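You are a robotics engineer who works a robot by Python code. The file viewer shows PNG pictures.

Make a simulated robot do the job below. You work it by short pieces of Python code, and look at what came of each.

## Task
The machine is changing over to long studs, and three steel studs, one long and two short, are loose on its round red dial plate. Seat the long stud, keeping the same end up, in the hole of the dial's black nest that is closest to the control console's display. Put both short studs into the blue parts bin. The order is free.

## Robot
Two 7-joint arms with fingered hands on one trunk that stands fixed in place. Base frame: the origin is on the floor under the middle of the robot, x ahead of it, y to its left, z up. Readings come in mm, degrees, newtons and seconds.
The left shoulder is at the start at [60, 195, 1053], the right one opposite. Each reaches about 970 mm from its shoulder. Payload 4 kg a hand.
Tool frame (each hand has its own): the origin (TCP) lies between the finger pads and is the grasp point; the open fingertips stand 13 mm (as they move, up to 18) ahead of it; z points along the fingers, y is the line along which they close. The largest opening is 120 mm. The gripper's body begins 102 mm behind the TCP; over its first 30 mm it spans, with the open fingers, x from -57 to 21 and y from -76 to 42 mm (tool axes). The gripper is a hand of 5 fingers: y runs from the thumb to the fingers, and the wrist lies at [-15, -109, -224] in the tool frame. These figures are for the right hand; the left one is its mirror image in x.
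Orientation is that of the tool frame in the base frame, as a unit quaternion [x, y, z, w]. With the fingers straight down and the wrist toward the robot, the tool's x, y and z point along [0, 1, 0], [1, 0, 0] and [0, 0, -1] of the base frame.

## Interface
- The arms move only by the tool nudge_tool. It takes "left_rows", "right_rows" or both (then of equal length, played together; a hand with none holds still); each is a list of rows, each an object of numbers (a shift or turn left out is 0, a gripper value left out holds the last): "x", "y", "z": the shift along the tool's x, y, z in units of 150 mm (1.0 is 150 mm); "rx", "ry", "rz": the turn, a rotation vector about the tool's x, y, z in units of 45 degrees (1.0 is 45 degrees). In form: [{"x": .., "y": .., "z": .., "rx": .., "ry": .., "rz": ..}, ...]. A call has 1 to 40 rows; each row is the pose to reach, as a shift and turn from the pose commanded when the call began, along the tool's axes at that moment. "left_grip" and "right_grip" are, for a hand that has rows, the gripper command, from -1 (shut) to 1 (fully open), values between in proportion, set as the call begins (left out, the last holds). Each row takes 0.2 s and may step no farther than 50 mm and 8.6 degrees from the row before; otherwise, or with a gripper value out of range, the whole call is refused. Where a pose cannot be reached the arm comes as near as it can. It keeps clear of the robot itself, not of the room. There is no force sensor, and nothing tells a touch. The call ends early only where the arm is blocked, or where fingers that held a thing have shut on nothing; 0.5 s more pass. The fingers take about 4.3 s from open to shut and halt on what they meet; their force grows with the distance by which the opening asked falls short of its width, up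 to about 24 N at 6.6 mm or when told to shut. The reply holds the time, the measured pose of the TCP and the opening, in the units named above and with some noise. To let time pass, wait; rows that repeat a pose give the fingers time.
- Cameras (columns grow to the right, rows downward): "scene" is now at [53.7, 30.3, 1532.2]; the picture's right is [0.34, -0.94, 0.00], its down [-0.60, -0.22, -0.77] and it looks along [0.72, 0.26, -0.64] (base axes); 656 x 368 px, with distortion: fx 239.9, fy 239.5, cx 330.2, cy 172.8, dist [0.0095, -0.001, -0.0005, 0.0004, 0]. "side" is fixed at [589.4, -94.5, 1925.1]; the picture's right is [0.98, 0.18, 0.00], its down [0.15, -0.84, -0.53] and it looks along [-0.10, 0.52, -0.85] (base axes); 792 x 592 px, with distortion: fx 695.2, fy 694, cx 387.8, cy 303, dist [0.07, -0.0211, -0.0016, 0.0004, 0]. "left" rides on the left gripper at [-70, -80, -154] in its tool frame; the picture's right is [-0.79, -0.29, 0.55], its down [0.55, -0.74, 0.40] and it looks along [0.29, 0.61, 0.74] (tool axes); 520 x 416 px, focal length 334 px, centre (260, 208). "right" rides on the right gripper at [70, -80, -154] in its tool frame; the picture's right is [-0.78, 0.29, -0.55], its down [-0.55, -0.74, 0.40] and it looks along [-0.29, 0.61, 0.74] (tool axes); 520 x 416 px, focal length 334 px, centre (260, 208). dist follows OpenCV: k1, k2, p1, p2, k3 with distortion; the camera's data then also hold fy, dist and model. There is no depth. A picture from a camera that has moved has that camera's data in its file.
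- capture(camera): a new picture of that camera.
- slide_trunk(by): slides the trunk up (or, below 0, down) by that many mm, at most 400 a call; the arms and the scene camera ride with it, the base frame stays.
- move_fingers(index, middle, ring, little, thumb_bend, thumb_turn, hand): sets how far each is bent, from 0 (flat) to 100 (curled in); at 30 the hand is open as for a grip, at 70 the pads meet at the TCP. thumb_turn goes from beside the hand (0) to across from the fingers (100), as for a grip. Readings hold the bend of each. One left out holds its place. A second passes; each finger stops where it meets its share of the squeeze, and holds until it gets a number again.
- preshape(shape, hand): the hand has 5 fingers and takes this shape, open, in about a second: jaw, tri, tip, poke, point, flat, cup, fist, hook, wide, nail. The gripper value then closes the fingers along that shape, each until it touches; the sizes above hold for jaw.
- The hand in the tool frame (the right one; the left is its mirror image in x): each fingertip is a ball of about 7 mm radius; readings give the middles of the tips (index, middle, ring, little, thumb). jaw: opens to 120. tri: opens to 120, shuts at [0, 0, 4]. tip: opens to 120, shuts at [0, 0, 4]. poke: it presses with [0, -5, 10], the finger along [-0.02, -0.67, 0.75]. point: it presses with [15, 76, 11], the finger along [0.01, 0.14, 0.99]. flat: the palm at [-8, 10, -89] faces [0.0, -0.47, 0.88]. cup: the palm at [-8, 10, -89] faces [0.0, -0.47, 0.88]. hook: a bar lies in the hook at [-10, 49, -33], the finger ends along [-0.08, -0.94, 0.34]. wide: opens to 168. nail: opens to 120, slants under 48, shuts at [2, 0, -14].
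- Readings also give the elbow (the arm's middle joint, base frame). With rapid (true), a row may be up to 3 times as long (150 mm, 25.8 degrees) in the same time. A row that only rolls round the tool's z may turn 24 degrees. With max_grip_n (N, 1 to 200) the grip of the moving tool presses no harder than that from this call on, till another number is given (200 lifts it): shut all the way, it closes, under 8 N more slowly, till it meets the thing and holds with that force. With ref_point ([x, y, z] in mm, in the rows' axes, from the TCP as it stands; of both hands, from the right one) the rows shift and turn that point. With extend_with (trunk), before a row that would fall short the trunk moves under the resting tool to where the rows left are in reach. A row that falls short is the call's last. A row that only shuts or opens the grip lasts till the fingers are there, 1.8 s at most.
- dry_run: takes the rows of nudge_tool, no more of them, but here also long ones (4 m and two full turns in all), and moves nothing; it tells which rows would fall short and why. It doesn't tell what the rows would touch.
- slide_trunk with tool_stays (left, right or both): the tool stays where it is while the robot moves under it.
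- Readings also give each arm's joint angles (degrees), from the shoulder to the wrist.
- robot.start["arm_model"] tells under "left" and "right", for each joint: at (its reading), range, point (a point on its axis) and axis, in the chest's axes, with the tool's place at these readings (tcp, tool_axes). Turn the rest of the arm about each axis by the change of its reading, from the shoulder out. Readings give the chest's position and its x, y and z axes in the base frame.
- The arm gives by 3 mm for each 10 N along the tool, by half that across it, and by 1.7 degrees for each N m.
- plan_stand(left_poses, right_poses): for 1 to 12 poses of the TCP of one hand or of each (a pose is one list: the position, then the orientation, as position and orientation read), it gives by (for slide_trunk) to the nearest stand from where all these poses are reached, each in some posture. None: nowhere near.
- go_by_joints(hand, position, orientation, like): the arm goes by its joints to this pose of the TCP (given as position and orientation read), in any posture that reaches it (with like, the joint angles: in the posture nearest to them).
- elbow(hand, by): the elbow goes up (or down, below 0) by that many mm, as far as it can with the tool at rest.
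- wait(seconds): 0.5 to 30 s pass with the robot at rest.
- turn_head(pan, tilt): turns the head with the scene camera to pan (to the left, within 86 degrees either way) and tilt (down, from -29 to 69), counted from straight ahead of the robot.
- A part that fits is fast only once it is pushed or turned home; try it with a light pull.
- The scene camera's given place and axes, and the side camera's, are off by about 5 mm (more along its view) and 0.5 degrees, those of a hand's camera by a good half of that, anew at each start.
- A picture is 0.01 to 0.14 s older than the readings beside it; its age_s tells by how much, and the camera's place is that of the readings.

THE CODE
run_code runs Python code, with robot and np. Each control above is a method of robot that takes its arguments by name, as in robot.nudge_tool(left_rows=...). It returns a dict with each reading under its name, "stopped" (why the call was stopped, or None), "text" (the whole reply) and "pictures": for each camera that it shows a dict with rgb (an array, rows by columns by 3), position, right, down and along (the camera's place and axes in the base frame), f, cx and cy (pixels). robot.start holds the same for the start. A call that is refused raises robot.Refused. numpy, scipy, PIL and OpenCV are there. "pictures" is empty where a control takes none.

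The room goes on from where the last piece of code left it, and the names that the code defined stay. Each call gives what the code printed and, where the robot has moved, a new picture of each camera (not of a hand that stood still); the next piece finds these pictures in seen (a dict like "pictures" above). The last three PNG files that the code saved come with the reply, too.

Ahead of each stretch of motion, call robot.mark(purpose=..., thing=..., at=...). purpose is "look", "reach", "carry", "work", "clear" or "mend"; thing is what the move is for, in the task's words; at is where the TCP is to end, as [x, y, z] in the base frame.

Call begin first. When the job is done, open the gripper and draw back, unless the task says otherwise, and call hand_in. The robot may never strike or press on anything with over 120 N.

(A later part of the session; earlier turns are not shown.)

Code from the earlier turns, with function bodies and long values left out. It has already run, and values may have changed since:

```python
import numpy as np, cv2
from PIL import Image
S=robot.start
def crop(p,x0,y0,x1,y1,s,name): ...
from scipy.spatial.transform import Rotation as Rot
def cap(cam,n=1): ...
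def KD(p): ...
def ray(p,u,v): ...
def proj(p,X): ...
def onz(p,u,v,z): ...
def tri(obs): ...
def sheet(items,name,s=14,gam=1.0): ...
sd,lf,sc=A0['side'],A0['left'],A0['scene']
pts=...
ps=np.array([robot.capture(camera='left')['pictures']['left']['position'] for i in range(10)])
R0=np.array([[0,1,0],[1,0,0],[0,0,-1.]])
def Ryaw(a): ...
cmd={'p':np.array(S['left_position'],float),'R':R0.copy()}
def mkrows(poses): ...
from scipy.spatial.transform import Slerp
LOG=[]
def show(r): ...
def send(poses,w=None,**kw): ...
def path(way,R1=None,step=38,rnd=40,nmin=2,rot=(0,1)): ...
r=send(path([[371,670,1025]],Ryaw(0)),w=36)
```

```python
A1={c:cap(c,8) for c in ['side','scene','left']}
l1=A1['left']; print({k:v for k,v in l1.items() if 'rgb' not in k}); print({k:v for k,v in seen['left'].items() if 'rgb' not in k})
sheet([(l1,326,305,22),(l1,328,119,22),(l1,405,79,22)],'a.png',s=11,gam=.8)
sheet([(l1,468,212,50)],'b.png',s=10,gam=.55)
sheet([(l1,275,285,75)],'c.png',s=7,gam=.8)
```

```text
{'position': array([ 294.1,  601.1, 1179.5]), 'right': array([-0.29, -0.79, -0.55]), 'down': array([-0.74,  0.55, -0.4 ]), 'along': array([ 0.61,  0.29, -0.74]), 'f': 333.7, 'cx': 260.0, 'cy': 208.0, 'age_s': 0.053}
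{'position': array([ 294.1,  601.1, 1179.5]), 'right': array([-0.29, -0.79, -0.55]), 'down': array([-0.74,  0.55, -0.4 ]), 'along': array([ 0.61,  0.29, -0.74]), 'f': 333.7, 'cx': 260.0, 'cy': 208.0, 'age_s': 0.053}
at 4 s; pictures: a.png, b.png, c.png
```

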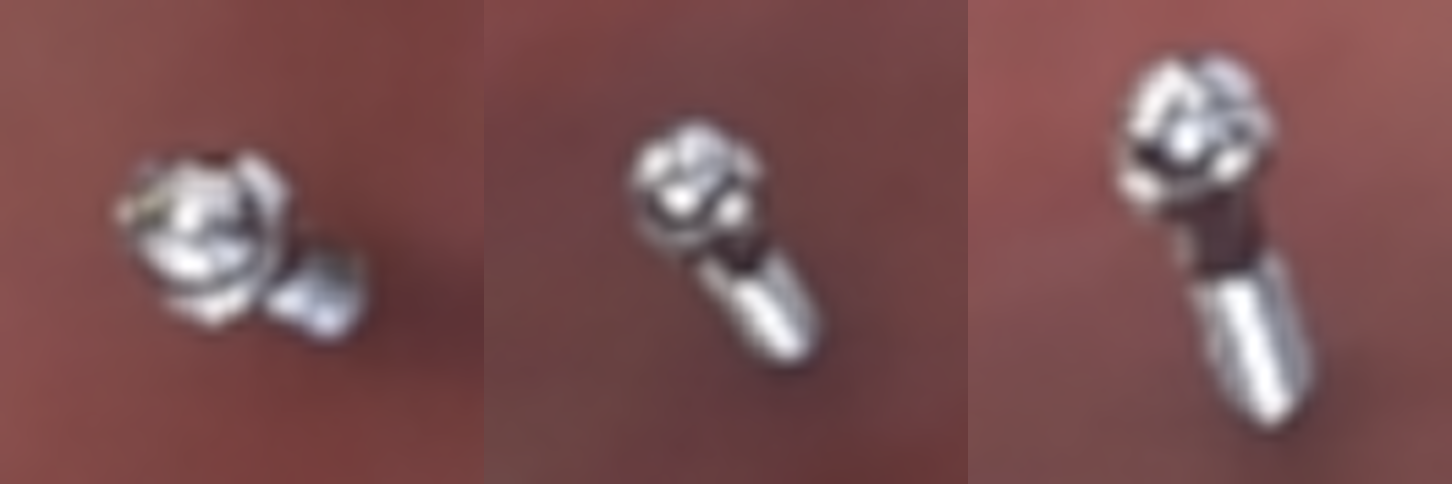

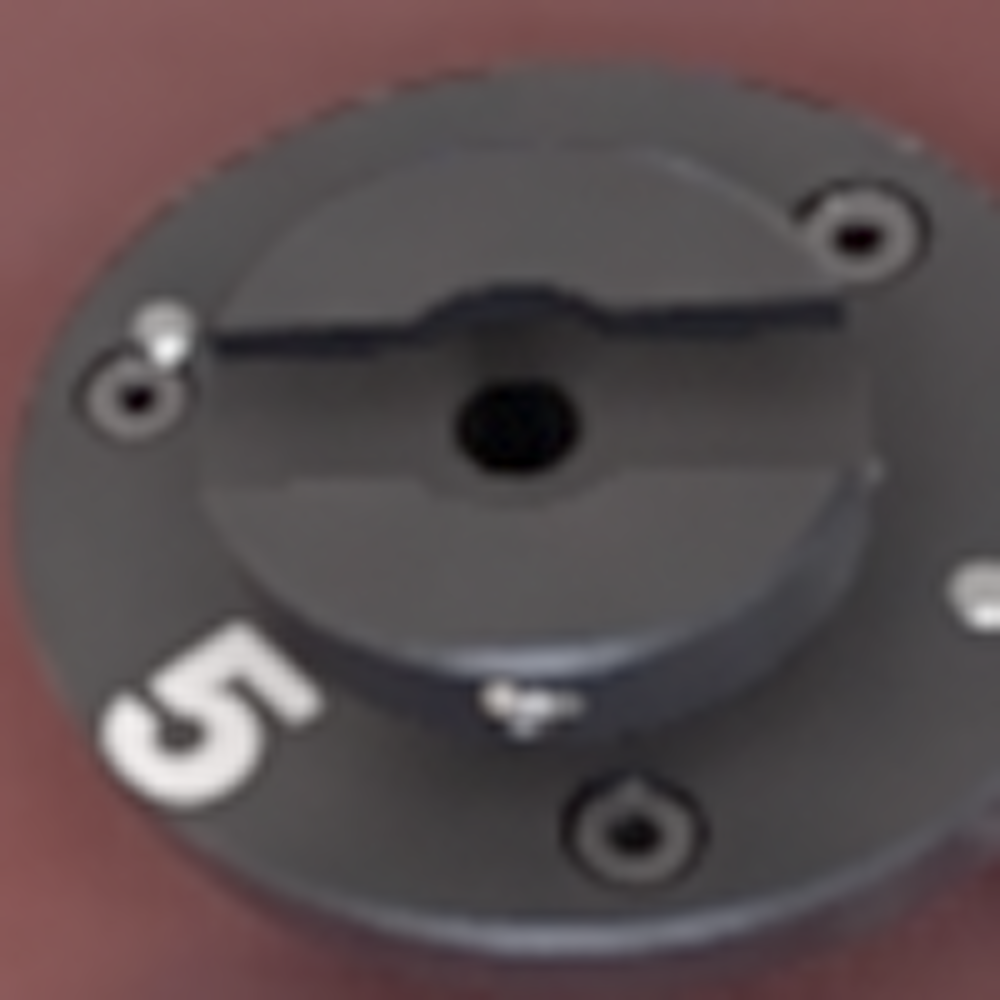

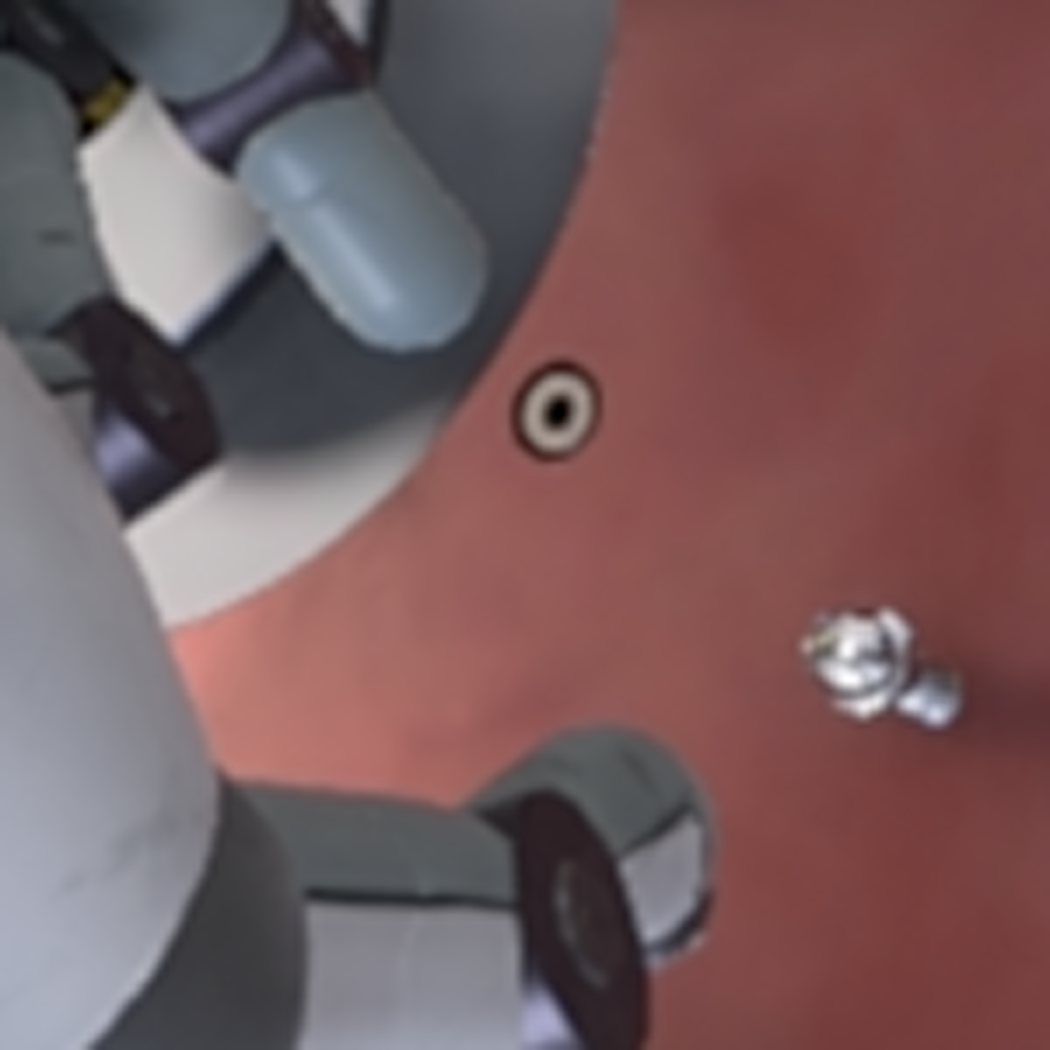

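```python
np.set_printoptions(precision=4)
for p in (lf,l1): print(p['position'],p['right'],p['down'],p['along'])
np.set_printoptions(precision=2)
def blob(p,u,v,r=2.0,dark=True,it=4):
    g=p['rgbf'].mean(2); s=8; h=int(r+5); u0,v0=int(u)-h,int(v)-h
    a=cv2.resize(cv2.getRectSubPix(g.astype(np.float32),(2*h+1,2*h+1),(u0+h,v0+h)),None,fx=s,fy=s,interpolation=cv2.INTER_CUBIC)
    if dark: a=-a
    Y,X=np.mgrid[:a.shape[0],:a.shape[1]]; X=(X+.5)/s+u0; Y=(Y+.5)/s+v0
    for i in range(it):
        m=(X-u)**2+(Y-v)**2<r*r; hi=a[m].max(); lo=np.percentile(a[m],25); w=np.clip(a-(hi+lo)/2,0,None)*m
        u,v=(w*X).sum()/w.sum(),(w*Y).sum()/w.sum()
    return float(u),float(v)
s1=A1['side']; c1=A1['scene']
OB={ # landmark -> list of (view,u,v,sigma)
}
V={'l0':lf,'l1':l1,'side':s1,'scene':sc}
def add(n,view,u,v,r=None,dark=True,sig=.25):
    if r: u,v=blob(V[view],u,v,r,dark)
    OB.setdefault(n,{})[view]=(u,v,sig); return round(u,2),round(v,2)
print(add('hole','l0',264.6,308.9,3.5),add('hole','l1',469.8,204.8,8),add('hole','side',337,257,2.2))
print(add('hole6','side',459.2,283.3,2.2))
print(add('scA','l1',279.7,268.7,3),add('scB','l1',293,173.5,2.5),add('scC','l1',236.7,151,2))
print(add('scA','side',376,207.8,4.5),add('scB','side',412.5,234,4.5),add('scC','side',457,221,4.5))
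print(add('pinA','side',325.2,264.4,2.5,False,.4),add('pinA','l0',280.3,319.2,3,False,.4))
print(add('nsA','l0',242+466/12,283+205/12,sig=.3),add('nsA','l1',418+85.8,162+23.7,3.5))
print(add('nsB','l0',242+313/12,283+538/12,sig=.3),add('nsB','l1',418+63.3,162+83.2,3.5))
for n,o in OB.items():
    if len(o)>1: print(n,tri([(V[k],u,v) for k,(u,v,s) in o.items()]))
sheet([(l1,340,45,36),(s1,458,287,36)],'a.png',s=9,gam=.55)
sheet([(s1,350,185,40),(c1,165,195,40)],'b.png',s=9,gam=.7)
print(onz(l1,418+45.5,162+42.8,967),onz(l1,418+58.2,162+42.8,967),onz(l1,418+51.8,162+37.8,967),onz(l1,418+51.8,162+47.8,967))
```

```text
[ 209.7  368.4 1346.3] [-0.2903 -0.7854 -0.5467] [-0.735   0.5489 -0.3982] [ 0.6128  0.2863 -0.7366]
[ 294.1  601.1 1179.5] [-0.2918 -0.7856 -0.5456] [-0.7353  0.5491 -0.3973] [ 0.6117  0.2853 -0.7379]
(264.76, 308.92) (469.76, 204.64) (337.11, 257.08)
(459.25, 283.5)
(279.79, 268.95) (293.39, 173.56) (236.86, 150.98)
(376.17, 206.83) (412.57, 233.43) (457.21, 220.71)
(325.11, 264.45) (280.48, 319.41)
(280.83, 300.08) (503.84, 186.0)
(268.08, 327.83) (481.54, 245.63)
hole (array([379.44, 560.65, 969.62]), [1.3, 1.3, 2.1])
scA (array([420.94, 695.3 , 949.43]), [1.8, 1.8])
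scB (array([495.6 , 647.73, 950.65]), [1.1, 1.1])
scC (array([569.17, 690.77, 950.41]), [0.6, 0.6])
pinA (array([361.25, 551.56, 955.99]), [1.0, 1.0])
nsA (array([380.85, 537.75, 962.78]), [0.4, 0.4])
nsB (array([357.18, 568.11, 962.35]), [0.5, 0.5])
[381.9  561.45 967.  ] [378.06 556.37 967.  ] [382.64 557.04 967.  ] [377.34 560.75 967.  ]
at 4 s; pictures: a.png, b.png
```

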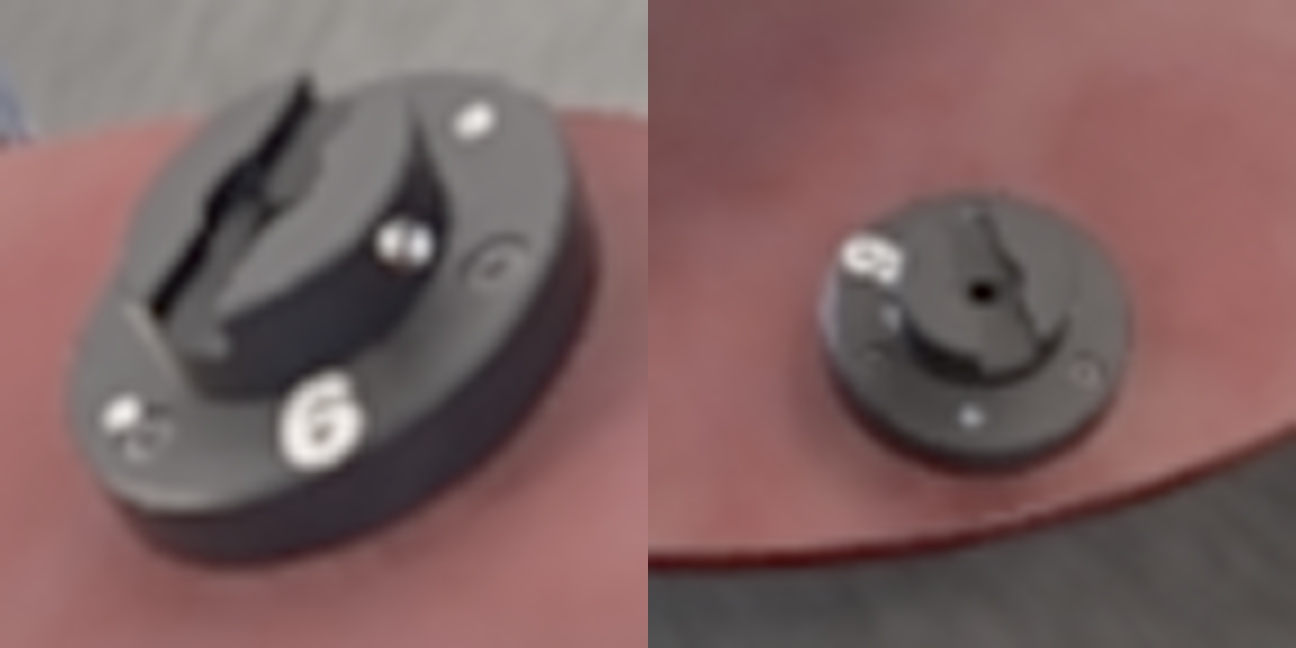

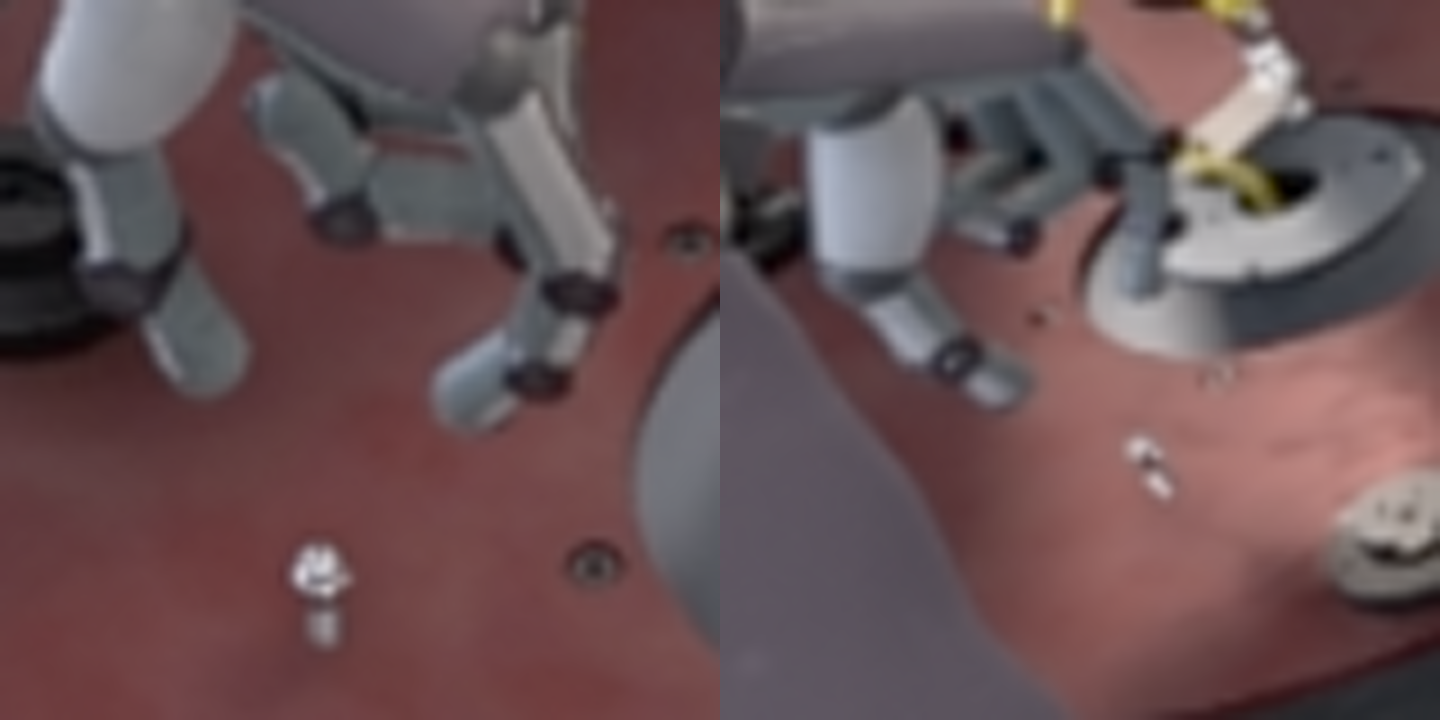

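```python
def overlay(p,u,v,h,s,circles=(),lines=(),gam=.7):
    a=cv2.getRectSubPix(p['rgbf'].astype(np.float32)[:,:,0],(2*h,2*h),(u-.5,v-.5))
    a=np.dstack([cv2.getRectSubPix(np.ascontiguousarray(p['rgbf'][:,:,k].astype(np.float32)),(2*h,2*h),(u-.5,v-.5)) for k in range(3)])
    a=255*(np.clip(a,0,255)/255)**gam
    a=np.clip(cv2.resize(a,None,fx=s,fy=s,interpolation=cv2.INTER_CUBIC),0,255).astype(np.uint8).copy()
    T=lambda q:(((np.array(q)-[u-h,v-h])*s-.5)*16).round().astype(np.int32)
    for c,r in circles: cv2.circle(a,tuple(int(x) for x in T(c)),int(r*s*16),(0,255,0),1,cv2.LINE_AA,4)
    for l in lines: cv2.polylines(a,[T(l)],False,(0,255,0),1,cv2.LINE_AA,4)
    return a
def sph(p,X,r):
    d=X-p['position']; D=np.linalg.norm(d); d=d/D; a=np.cross(d,[0.1,0.2,1]);a/=np.linalg.norm(a);b=np.cross(d,a); t=np.linspace(0,2*np.pi,60)[:,None]
    return proj(p,X+r*(np.cos(t)*a+np.sin(t)*b))
def ring(p,X,r,n=(0,0,1)):
    n=np.array(n,float);n/=np.linalg.norm(n); a=np.cross(n,[0,1,0]);a/=np.linalg.norm(a);b=np.cross(n,a); t=np.linspace(0,2*np.pi,60)[:,None]
    return proj(p,np.array(X)+r*(np.cos(t)*a+np.sin(t)*b))
def save(ims,name): Image.fromarray(np.hstack(ims)).save(name)
r1=LOG[-1][2]
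def tips(r):
    R=Rot.from_quat(r['left_orientation']).as_matrix(); return np.array(r['left_position'])+np.array(r['left_fingertips'])@R.T
T1=tips(r1); print(T1[[0,4]], proj(l1,T1[[0,4]]))
save([overlay(l1,270,290,65,8,lines=[sph(l1,T1[0],7),sph(l1,T1[4],7)])],'a.png')
save([overlay(s1,348,183,26,14,lines=[sph(s1,T1[0],7),sph(s1,T1[4],7)]),overlay(c1,165,190,26,14,lines=[sph(c1,T1[0],7),sph(c1,T1[4],7)])],'b.png')
```

```text
[[ 398.09  669.89 1021.27]
 [ 347.89  669.69 1022.04]] [[263.24 248.34]
 [292.3  328.03]]
at 4 s; pictures: a.png, b.png
```

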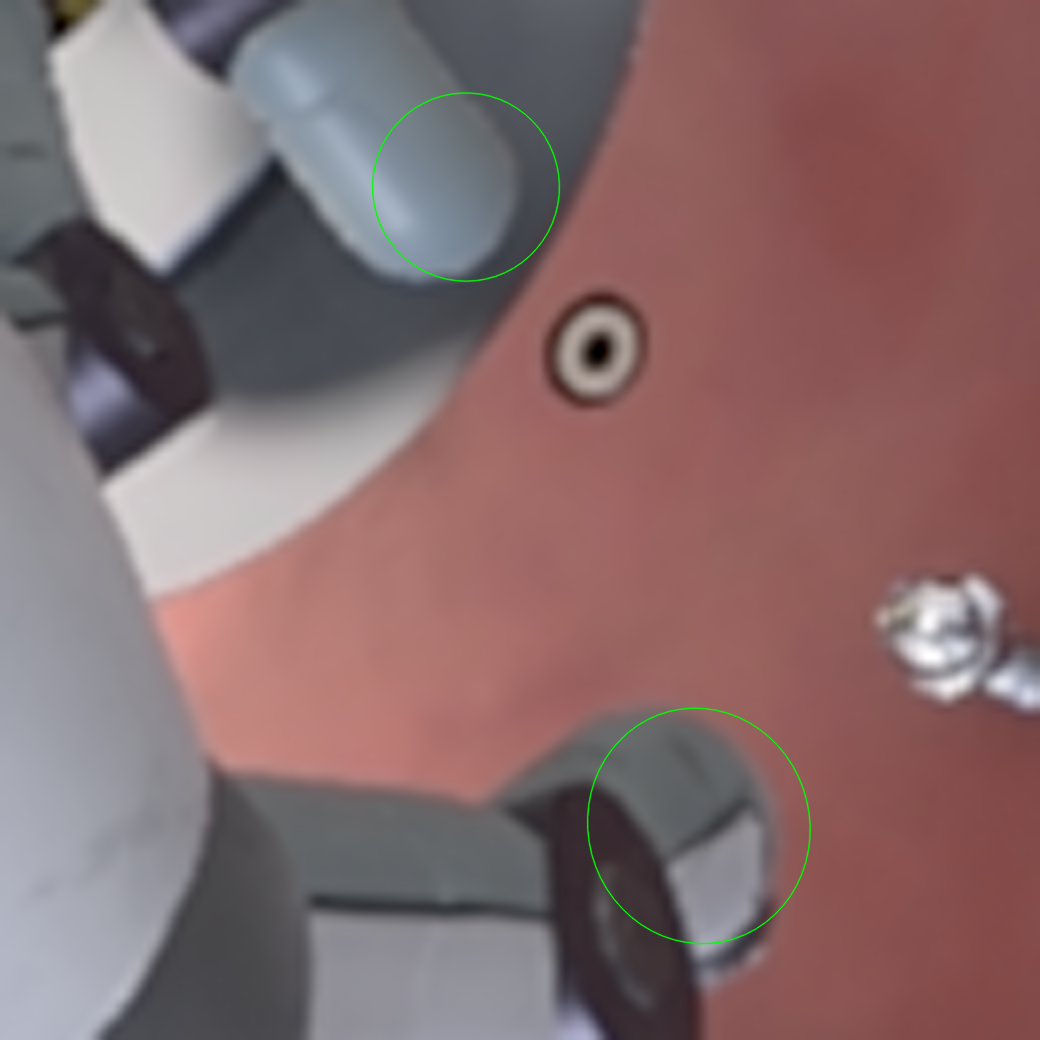

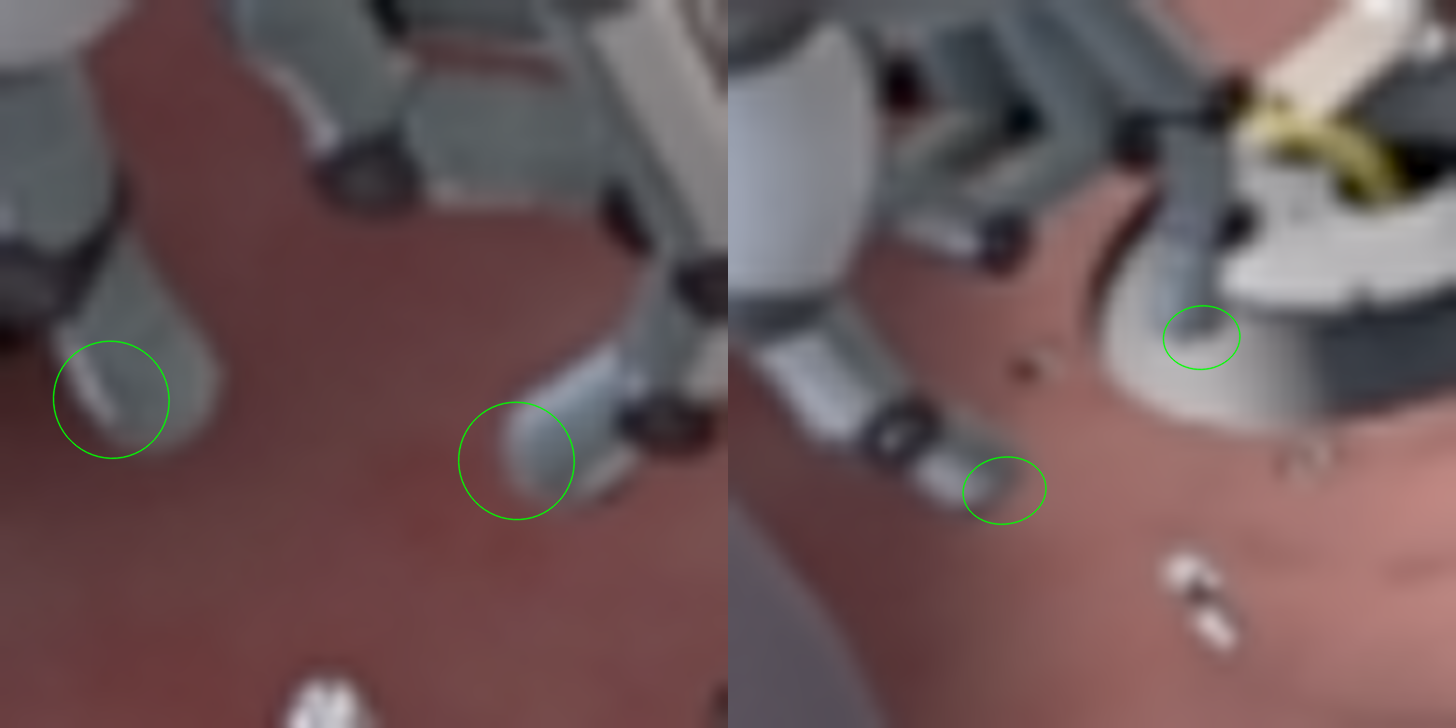

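```python
from scipy.optimize import least_squares
# nominal hand camera mount, from camera data and readings
Rc_t=np.array([[-0.7854,-0.2903,0.5467],[0.5489,-0.735,0.3982],[0.2863,0.6128,0.7366]]).T   # cam axes in tool frame
U_,_,V_=np.linalg.svd(Rc_t); Rc_t=U_@V_
pc_t=np.array([-70,-79.8,-153.6])
def camR(p):
    U,_,Vt=np.linalg.svd(np.array([p['right'],p['down'],p['along']]).T); return U@Vt
def toolpose(p):
    R=camR(p)@Rc_t.T; return p['position']-R@pc_t,R
V={'l0':lf,'l1':l1,'side':s1,'scene':c1}
def st(n,view,u,v,sig): OB.setdefault(n,{})[view]=(u,v,sig)
for n,k in [('Lb','L_base'),('S1b','S1_base'),('S2b','S2_base')]:
    for p,u,v in pts[k]:
        if p is sd: st(n,'side',u,v,.4)
        if p is lf: st(n,'l0',u,v,.5)
st('Lb','l1',383+(1262-968)/11,57+382/11,.7); st('S1b','l1',306+(783-484)/11,97+325/11,.7); st('S2b','l1',304+323/11,283+292/11,.7)
for n in ['green','blue','screw']:
    for p,u,v in pts[n]:
        if p is sd: st(n,'side',u,v,.8)
        if p is lf: st(n,'l0',u,v,.8)
st('binA','side',420+487/5,380+57/5,.5); st('binA','l0',280+98/6,643/6,.5)
st('binB','side',420+107/5,380+292/5,.5); st('binB','l0',280+562/6,637/6,.5)
st('nut1','side',420+478/5,380+711/5,.3); st('nut1','l0',280+567/6,494/6,.3)
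st('nut2','side',420+419/5,380+636/5,.3); st('nut2','l0',280+551/6,560/6,.3)
st('p6a','side',422+(970-648)/9,251+416/9,.4); st('p6a','l1',304+120/9,9+414/9,.5)
st('n6','side',422+(872-648)/9,251+259/9,.4); st('n6','l1',304+322/9,9+422/9,.5)
FT=[('l1',r1,0,{'l1':(258.0,248.75,.6),'side':(362.1,188.9,.4)}),('l1',r1,4,{'l1':(286.5,329.75,.7),'side':(333.3,184.9,.4)})]
PLANE=['scA','scB','scC','Lb','S1b','S2b']
def corr(p,d,e=None):
    R=camR(p); q=dict(p); pos=p['position']+R@d[:3]; R2=R@Rot.from_rotvec(d[3:6],degrees=True).as_matrix()
    if e is not None: pos=pos+e[:3]; R2=Rot.from_rotvec(e[3:],degrees=True).as_matrix()@R2
    q['position']=pos; q['right'],q['down'],q['along']=R2.T; return q
def BA(sp=.3,sr=.05,verbose=True):
    global CAL,LM,VC
    names=[n for n,o in OB.items() if len(o)>1]; hv=[k for k in V if k[0]=='l']
    X0=[tri([(V[k],u,v) for k,(u,v,s) in OB[n].items()])[0] for n in names]
    x0=np.r_[np.zeros(12+6*len(hv)),950,np.ravel(X0)]; o=12+6*len(hv)
    def unpack(x):
        C={'side':corr(V['side'],x[6:12])}
        for i,k in enumerate(hv): C[k]=corr(V[k],x[:6],x[12+6*i:18+6*i])
        return C,dict(zip(names,x[o+1:].reshape(-1,3)))
    def f(x,lab=False):
        C,L=unpack(x); res=[];labs=[]
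        for n in names:
            for k,(u,v,s) in OB[n].items(): res+=list((proj(C[k],L[n])[0]-[u,v])/s); labs.append((n,k,np.round(np.array(res[-2:])*s,2)))
        for hvw,r,i,ob in FT:
            tp,R=toolpose(V[hvw]); e=x[12+6*hv.index(hvw):][:6]; X=tp+R@np.array(r['left_fingertips'][i]); X=X+e[:3]+np.cross(np.radians(e[3:]),X-V[hvw]['position'])
            for k,(u,v,s) in ob.items(): res+=list((proj(C[k],X)[0]-[u,v])/s); labs.append(('tip%d'%i,k,np.round(np.array(res[-2:])*s,2)))
        res+=[(L[n][2]-x[o])/.3 for n in PLANE if n in L]
        res+=list(x[:6]/[2,2,3,.25,.25,.25])+list(x[6:12]/[4,4,7,.4,.4,.4])+list(x[12:o]/np.tile([sp]*3+[sr]*3,len(hv)))
        return labs if lab else np.array(res)
    s=least_squares(f,x0,loss='soft_l1',f_scale=2); VC,LM=unpack(s.x); CAL={'left':s.x[:6],'side':s.x[6:12],'z':s.x[o]}
    sg=np.sqrt(np.diag(np.linalg.inv(s.jac.T@s.jac)))
    print('cost',s.cost,len(s.fun)-len(x0),CAL,sg[:12],sg[o]); print(s.x[12:o].reshape(-1,6))
    for i,n in enumerate(names): print(n,LM[n],sg[o+1+3*i:o+4+3*i])
    if verbose: print([ (a,b,list(c)) for a,b,c in f(s.x,True) if np.abs(c).max()>.5])
BA()
```

```text
cost 260.7966142999227 38 {'left': array([2.56, 0.02, 1.03, 0.04, 0.04, 0.4 ]), 'side': array([ 4.71, -3.36,  0.61, -0.25, -0.39, -0.65]), 'z': np.float64(952.0937763419297)} [0.6  0.63 1.15 0.14 0.16 0.22 4.03 3.65 4.64 0.18 0.19 0.25] 1.122523018432432
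[[-0.05  0.03 -0.   -0.    0.02 -0.04]
 [ 0.03 -0.05 -0.01  0.01 -0.02  0.02]]
hole [377.59 558.33 969.18] [0.73 0.76 1.07]
scA [417.16 690.21 952.18] [0.64 0.75 1.13]
scB [491.34 644.2  952.08] [0.85 0.8  1.13]
scC [564.11 686.56 952.15] [1.07 0.97 1.16]
pinA [359.06 546.86 958.87] [0.85 1.14 1.72]
nsA [380.44 536.34 960.6 ] [0.83 0.83 1.21]
nsB [356.9  566.82 960.54] [0.77 0.75 1.3 ]
Lb [489.39 530.11 951.98] [1.04 0.99 1.14]
S1b [508.1  592.57 952.14] [1.   0.96 1.15]
S2b [368.39 663.59 952.04] [0.69 0.89 1.16]
green [431.49 222.34 769.5 ] [2.68 2.08 4.15]
blue [242.86 410.75 764.55] [1.75 1.87 4.95]
screw [540.49 326.94 800.34] [2.44 1.97 3.74]
binA [703.14 388.92 929.64] [2.14 1.74 2.43]
binB [598.77 291.65 923.89] [2.21 1.87 2.4 ]
nut1 [735.56 224.78 811.78] [2.74 2.14 2.96]
nut2 [714.97 243.84 813.26] [2.64 2.06 2.87]
p6a [583.42 564.29 965.69] [1.76 1.71 2.23]
n6 [565.28 551.6  964.12] [1.27 1.08 1.35]
[('scC', 'side', [np.float64(-0.12), np.float64(0.64)]), ('Lb', 'l0', [np.float64(-0.51), np.float64(-0.45)]), ('S2b', 'side', [np.float64(0.3), np.float64(-1.14)]), ('S2b', 'l1', [np.float64(0.85), np.float64(-0.12)]), ('green', 'side', [np.float64(-2.08), np.float64(0.92)]), ('green', 'l0', [np.float64(-1.7), np.float64(-0.23)]), ('blue', 'side', [np.float64(-0.55), np.float64(0.34)]), ('screw', 'side', [np.float64(-0.92), np.float64(0.98)]), ('screw', 'l0', [np.float64(-1.62), np.float64(-0.07)]), ('binA', 'side', [np.float64(-0.38), np.float64(0.84)]), ('binA', 'l0', [np.float64(-1.69), np.float64(0.04)]), ('binB', 'side', [np.float64(-0.79), np.float64(1.07)]), ('binB', 'l0', [np.float64(-3.53), np.float64(-0.03)]), ('nut1', 'l0', [np.float64(7.8), np.float64(0.03)]), ('nut2', 'l0', [np.float64(7.17), np.float64(0.03)]), ('p6a', 'side', [np.float64(0.86), np.float64(-22.06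)]), ('p6a', 'l1', [np.float64(2.0), np.float64(0.11)]), ('tip0', 'l1', [np.float64(0.51), np.float64(0.56)]), ('tip4', 'l1', [np.float64(0.71), np.float64(-0.65)]), ('tip4', 'side', [np.float64(0.25), np.float64(-1.18)])]
at 4 s; pictures: none, as the robot has not moved
```

```python
st('nut1','side',420+534/5,380+663/5,.3); st('nut2','side',420+470/5,380+594/5,.3)
st('p6a','l1',304+474/9,9+120/9,.5); OB.pop('binB')
save([overlay(s1,331,492,16,12),overlay(lf,495,198,16,12),overlay(s1,254,373,16,12),overlay(lf,459,374,16,12)],'a.png')
save([overlay(s1,406,438,16,12),overlay(lf,392,180,16,12),overlay(s1,528,345,16,12),overlay(lf,263,177,16,12)],'b.png')
BA()
```

```text
cost 14.652678410084697 37 {'left': array([ 3.16, -0.22,  0.68, -0.02, -0.1 ,  0.36]), 'side': array([ 1.8 , -3.44, -0.08, -0.24, -0.32, -0.07]), 'z': np.float64(952.1745913134151)} [0.58 0.6  1.11 0.14 0.16 0.19 3.44 3.51 4.46 0.17 0.17 0.2 ] 1.0312511897769647
[[-0.01  0.01 -0.03 -0.    0.   -0.  ]
 [ 0.   -0.02  0.02  0.01 -0.01 -0.01]]
hole [376.95 558.41 970.54] [0.66 0.74 0.95]
scA [417.1  690.28 952.21] [0.61 0.74 1.05]
scB [491.21 644.19 952.16] [0.79 0.77 1.04]
scC [564.2  686.62 952.13] [1.01 0.92 1.07]
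pinA [358.23 546.54 960.96] [0.79 1.13 1.61]
nsA [379.98 536.49 961.61] [0.76 0.81 1.13]
nsB [356.46 566.8  961.7 ] [0.71 0.74 1.21]
Lb [488.74 530.23 952.16] [0.95 0.98 1.05]
S1b [507.7  592.66 952.26] [0.96 0.94 1.06]
S2b [368.26 663.63 952.13] [0.66 0.84 1.06]
green [429.53 222.96 773.29] [2.07 1.89 3.44]
blue [242.45 410.12 772.89] [1.59 1.78 4.43]
screw [537.84 326.48 803.12] [2.01 1.77 3.35]
binA [700.92 387.65 929.8 ] [1.9  1.51 2.19]
nut1 [745.65 237.63 816.29] [2.31 1.91 2.69]
nut2 [724.21 255.4  816.86] [2.22 1.83 2.61]
p6a [587.17 520.74 964.62] [1.25 1.13 1.29]
n6 [564.75 551.43 964.15] [1.16 1.04 1.25]
[('scA', 'side', [np.float64(-0.17), np.float64(0.55)]), ('Lb', 'l1', [np.float64(0.57), np.float64(0.32)]), ('S1b', 'side', [np.float64(0.53), np.float64(-0.41)]), ('S1b', 'l0', [np.float64(0.57), np.float64(0.03)]), ('S1b', 'l1', [np.float64(0.56), np.float64(0.41)]), ('S2b', 'side', [np.float64(0.2), np.float64(-0.65)]), ('S2b', 'l1', [np.float64(0.6), np.float64(-0.1)]), ('tip0', 'l1', [np.float64(0.3), np.float64(0.55)]), ('tip4', 'l1', [np.float64(0.2), np.float64(-0.77)])]
at 4 s; pictures: a.png, b.png
```

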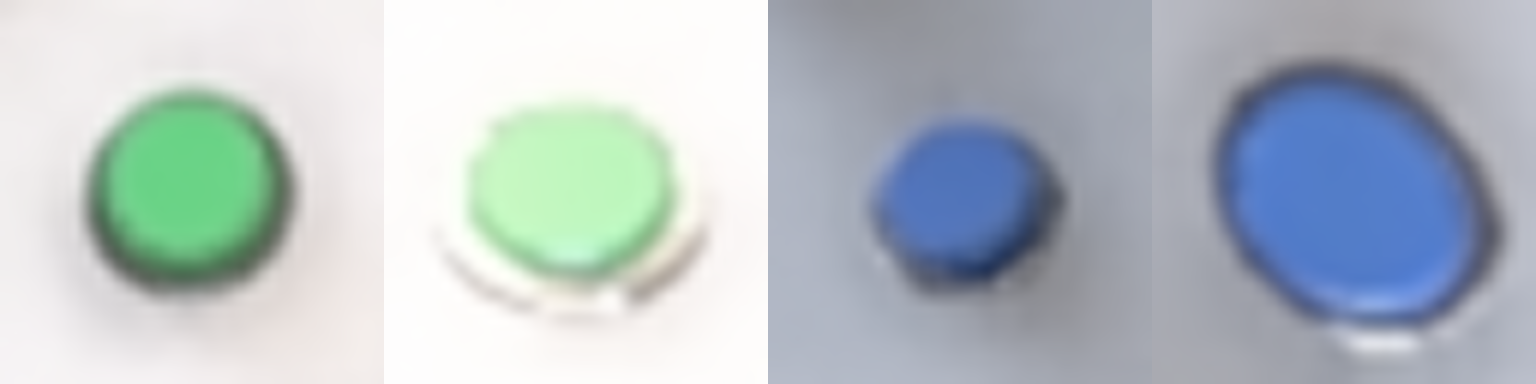

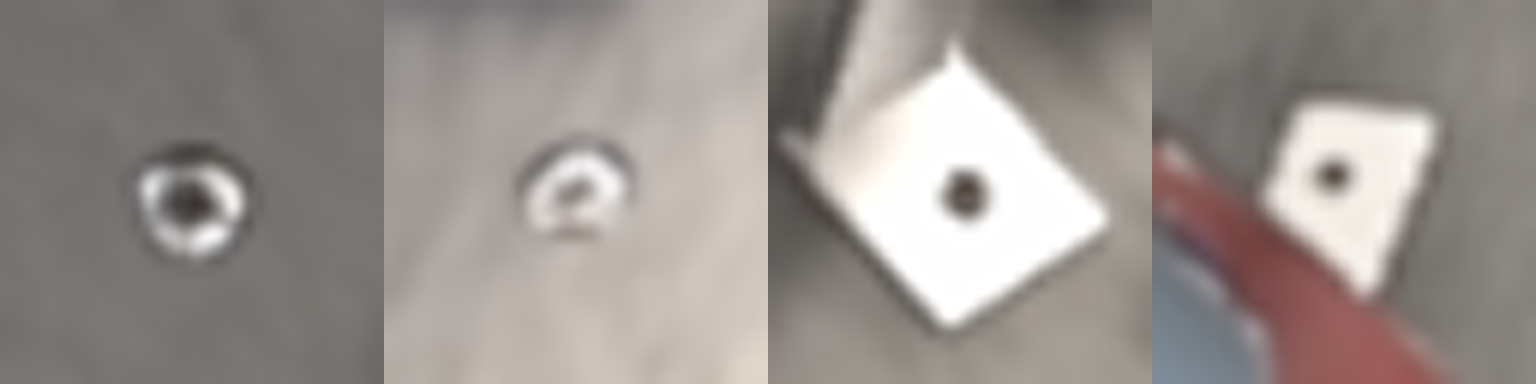

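```python
add('br','side',528.5,345.2,4); add('br','l0',262.1,175.6,3)
st('green','side',331,491,.5); st('green','l0',494.7,197,.5); st('blue','side',254.2,372.2,.5); st('blue','l0',459.2,374,.5); st('screw','side',406,438.9,.3); st('screw','l0',392,179.8,.4)
BA(verbose=False)
def studlines(p,b,Ls,ft=2,bc=6,rf=5.5,rb=4,rs=3,n=(0,0,1)):
    n=np.array(n,float); n/=np.linalg.norm(n); b=np.array(b,float)
    d=b-p['position']; s=np.cross(d,n); s/=np.linalg.norm(s)
    return [ring(p,b,rs,n),ring(p,b+n*Ls,rf,n),ring(p,b+n*(Ls+ft),rf,n),sph(p,b+n*(Ls+bc),rb)]+[proj(p,[b+k*s*rs,b+k*s*rs+n*Ls]) for k in(-1,1)]
def studview(p,b,Ls,h=22,s=11,**k):
    u,v=proj(p,np.array(b)+[0,0,Ls*.65])[0].round()
    return overlay(p,u,v,h,s,lines=studlines(p,b,Ls,**k))
save([studview(VC['l1'],LM[n],L) for n,L in [('S2b',16),('S1b',16),('Lb',25)]],'a.png')
save([studview(VC['side'],LM[n],L,h=11,s=22) for n,L in [('S2b',16),('S1b',16),('Lb',25)]],'b.png')
save([studview(VC['l0'],LM[n],L,h=12,s=22) for n,L in [('S1b',16),('Lb',25)]],'c.png')
```

```text
cost 16.437120351260162 38 {'left': array([ 2.96, -0.08,  0.63,  0.03, -0.05,  0.34]), 'side': array([ 1.9 , -3.43, -4.08, -0.27, -0.31, -0.1 ]), 'z': np.float64(951.8180703903993)} [0.55 0.6  1.11 0.13 0.15 0.19 3.36 3.4  4.12 0.16 0.16 0.19] 1.021454313209807
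[[ 0.01  0.02 -0.06 -0.    0.01 -0.01]
 [-0.02 -0.03  0.04  0.02 -0.01 -0.  ]]
hole [377.12 558.23 970.15] [0.66 0.73 0.94]
scA [417.3  690.35 951.87] [0.6  0.73 1.04]
scB [491.61 644.19 951.8 ] [0.77 0.77 1.03]
scC [564.8  686.71 951.76] [0.98 0.92 1.06]
pinA [358.28 546.15 960.84] [0.79 1.11 1.62]
nsA [380.16 536.25 961.23] [0.76 0.8  1.12]
nsB [356.62 566.64 961.19] [0.71 0.73 1.19]
Lb [489.14 529.94 951.8 ] [0.94 0.97 1.04]
S1b [508.14 592.51 951.9 ] [0.94 0.94 1.05]
S2b [368.35 663.66 951.78] [0.66 0.84 1.06]
green [430.12 222.21 775.86] [1.9  1.69 2.65]
blue [242.22 409.19 776.97] [1.45 1.49 3.21]
screw [538.9  325.29 801.66] [1.64 1.46 2.27]
binA [702.23 387.2  928.82] [1.81 1.5  2.14]
nut1 [747.27 236.53 814.93] [2.2  1.85 2.59]
nut2 [725.74 254.37 815.51] [2.11 1.78 2.51]
p6a [587.93 520.41 964.33] [1.21 1.13 1.28]
n6 [565.42 551.19 963.84] [1.13 1.03 1.24]
br [726.76 538.56 812.01] [1.74 1.46 2.37]
at 4 s; pictures: a.png, b.png, c.png
```

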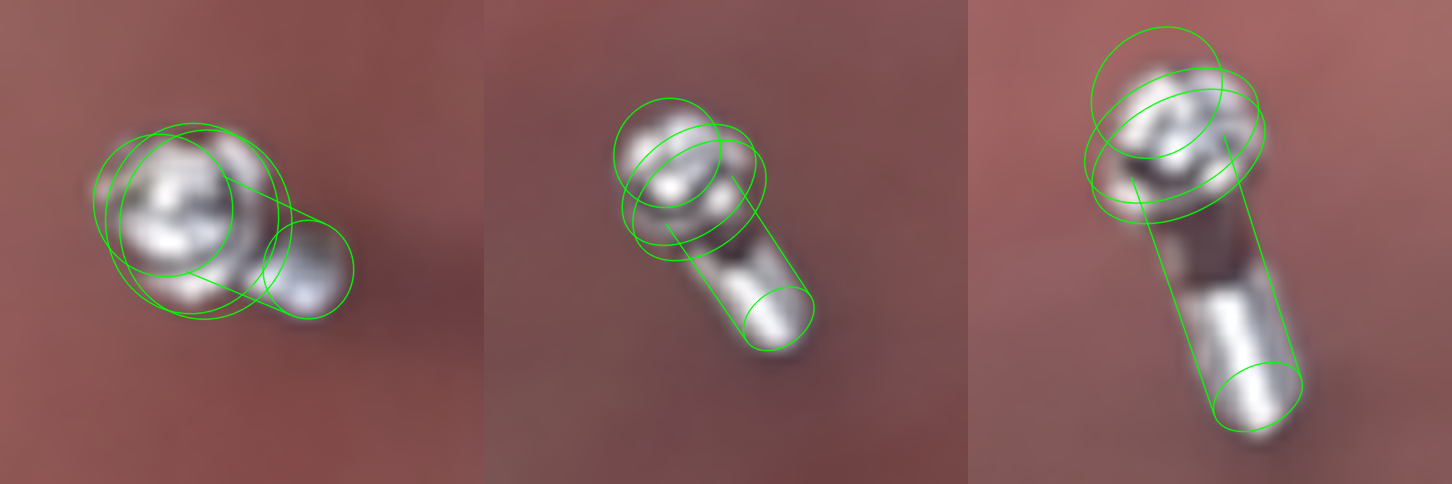

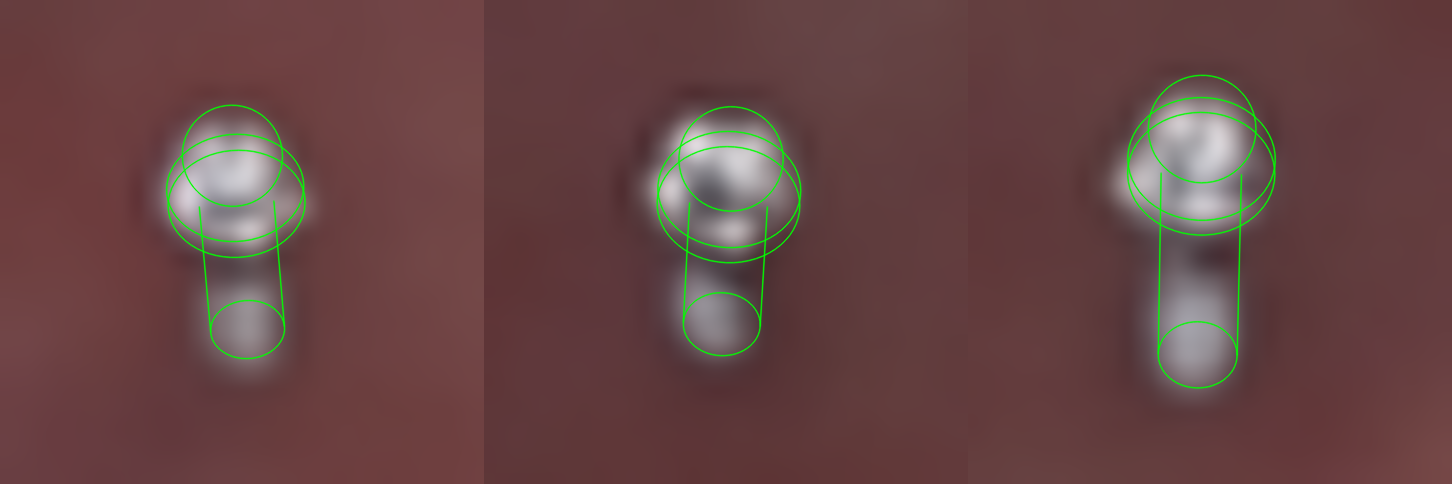

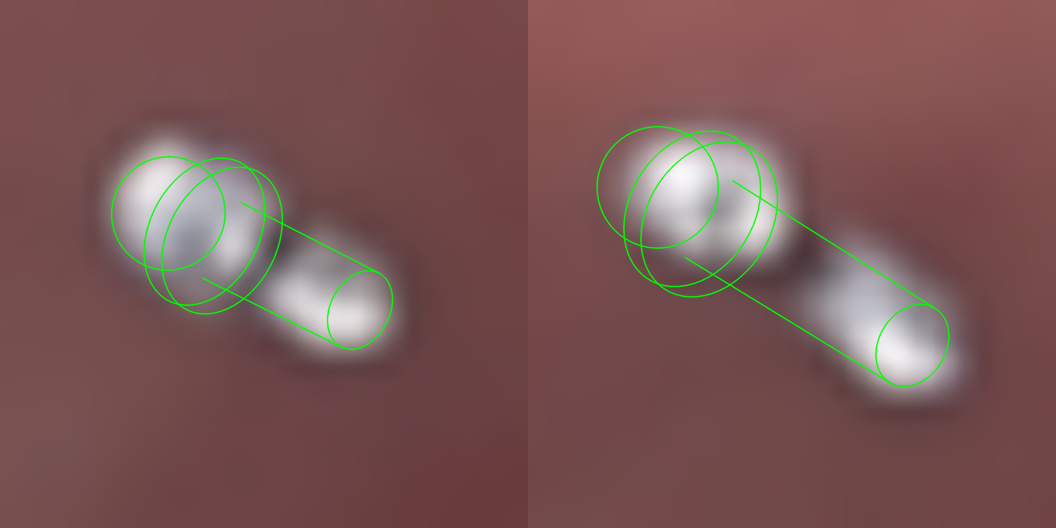

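```python
tp,R=toolpose(l1); print(tp, Rot.from_matrix(R@cmd['R'].T).as_rotvec(degrees=True), toolpose(lf)[0])
off=(tp+np.array(r1['left_position']))/2-cmd['p']; print(off)
# re-base the book-kept commanded pose on the measured one
cmd['p']=tp.copy()
r2=send(path([[368.4,663.7,1000],[368.4,663.7,977]],step=16),w=24); show(r2)
A2={c:cap(c,8) for c in ['side','scene','left']}; l2=A2['left']
tp,R=toolpose(l2); print(tp, Rot.from_matrix(R@cmd['R'].T).as_rotvec(degrees=True))
def CL(p): return corr(p,CAL['left'])
def CS(p): return corr(p,CAL['side'])
def tipsC(p,r):
    tp,R=toolpose(p); return tp+np.array(r['left_fingertips'])@R.T
def gview(A,r,b,Ls,name='a.png',n=(0,0,1)):
    T=tipsC(A['left'],r); ims=[];raw=[]
    for p,h,s in [(CL(A['left']),45,8),(CS(A['side']),20,18)]:
        u,v=proj(p,(T[0]+T[4])/2-[0,0,6])[0].round()
        ims.append(overlay(p,u,v,h,s,lines=[sph(p,T[0],7),sph(p,T[4],7.8)]+studlines(p,b,Ls,ft=1.3,bc=4,rf=5.25,n=n))); raw.append(overlay(p,u,v,h,s))
    save(ims,name); save(raw,'raw_'+name)
gview(A2,r2,LM['S2b'],16)
```

```text
[ 373.68  670.93 1025.71] [-0.04  0.1  -0.04] [ 289.5  438.4 1192.7]
[2.54 0.56 1.  ]
stopped None
time 5.8
left_position [365.9, 662.2, 975.8]
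left_orientation [0.707, 0.707, -0.001, 0.0]
left_grip_width 23.3
left_bend [62.0, 93.0, 95.0, 96.0, 62.0, 100.0]
left_fingertips [[0.3, 18.5, 5.1], [7.9, -6.9, -55.9], [23.7, -9.9, -64.6], [37.4, -10.2, -72.6], [0.8, -20.0, 4.3]]
left_joint angles [24.7, 12.2, -38.5, 86.5, 38.6, 53.7, -81.9]
left_elbow [143.3, 371.3, 1346.2]
chest position [1.4, 1.2, 1051.7]
[366.96 662.29 975.57] [-0.02  0.07  0.03]
at 6 s; pictures: scene, left, side, a.png, raw_a.png
```

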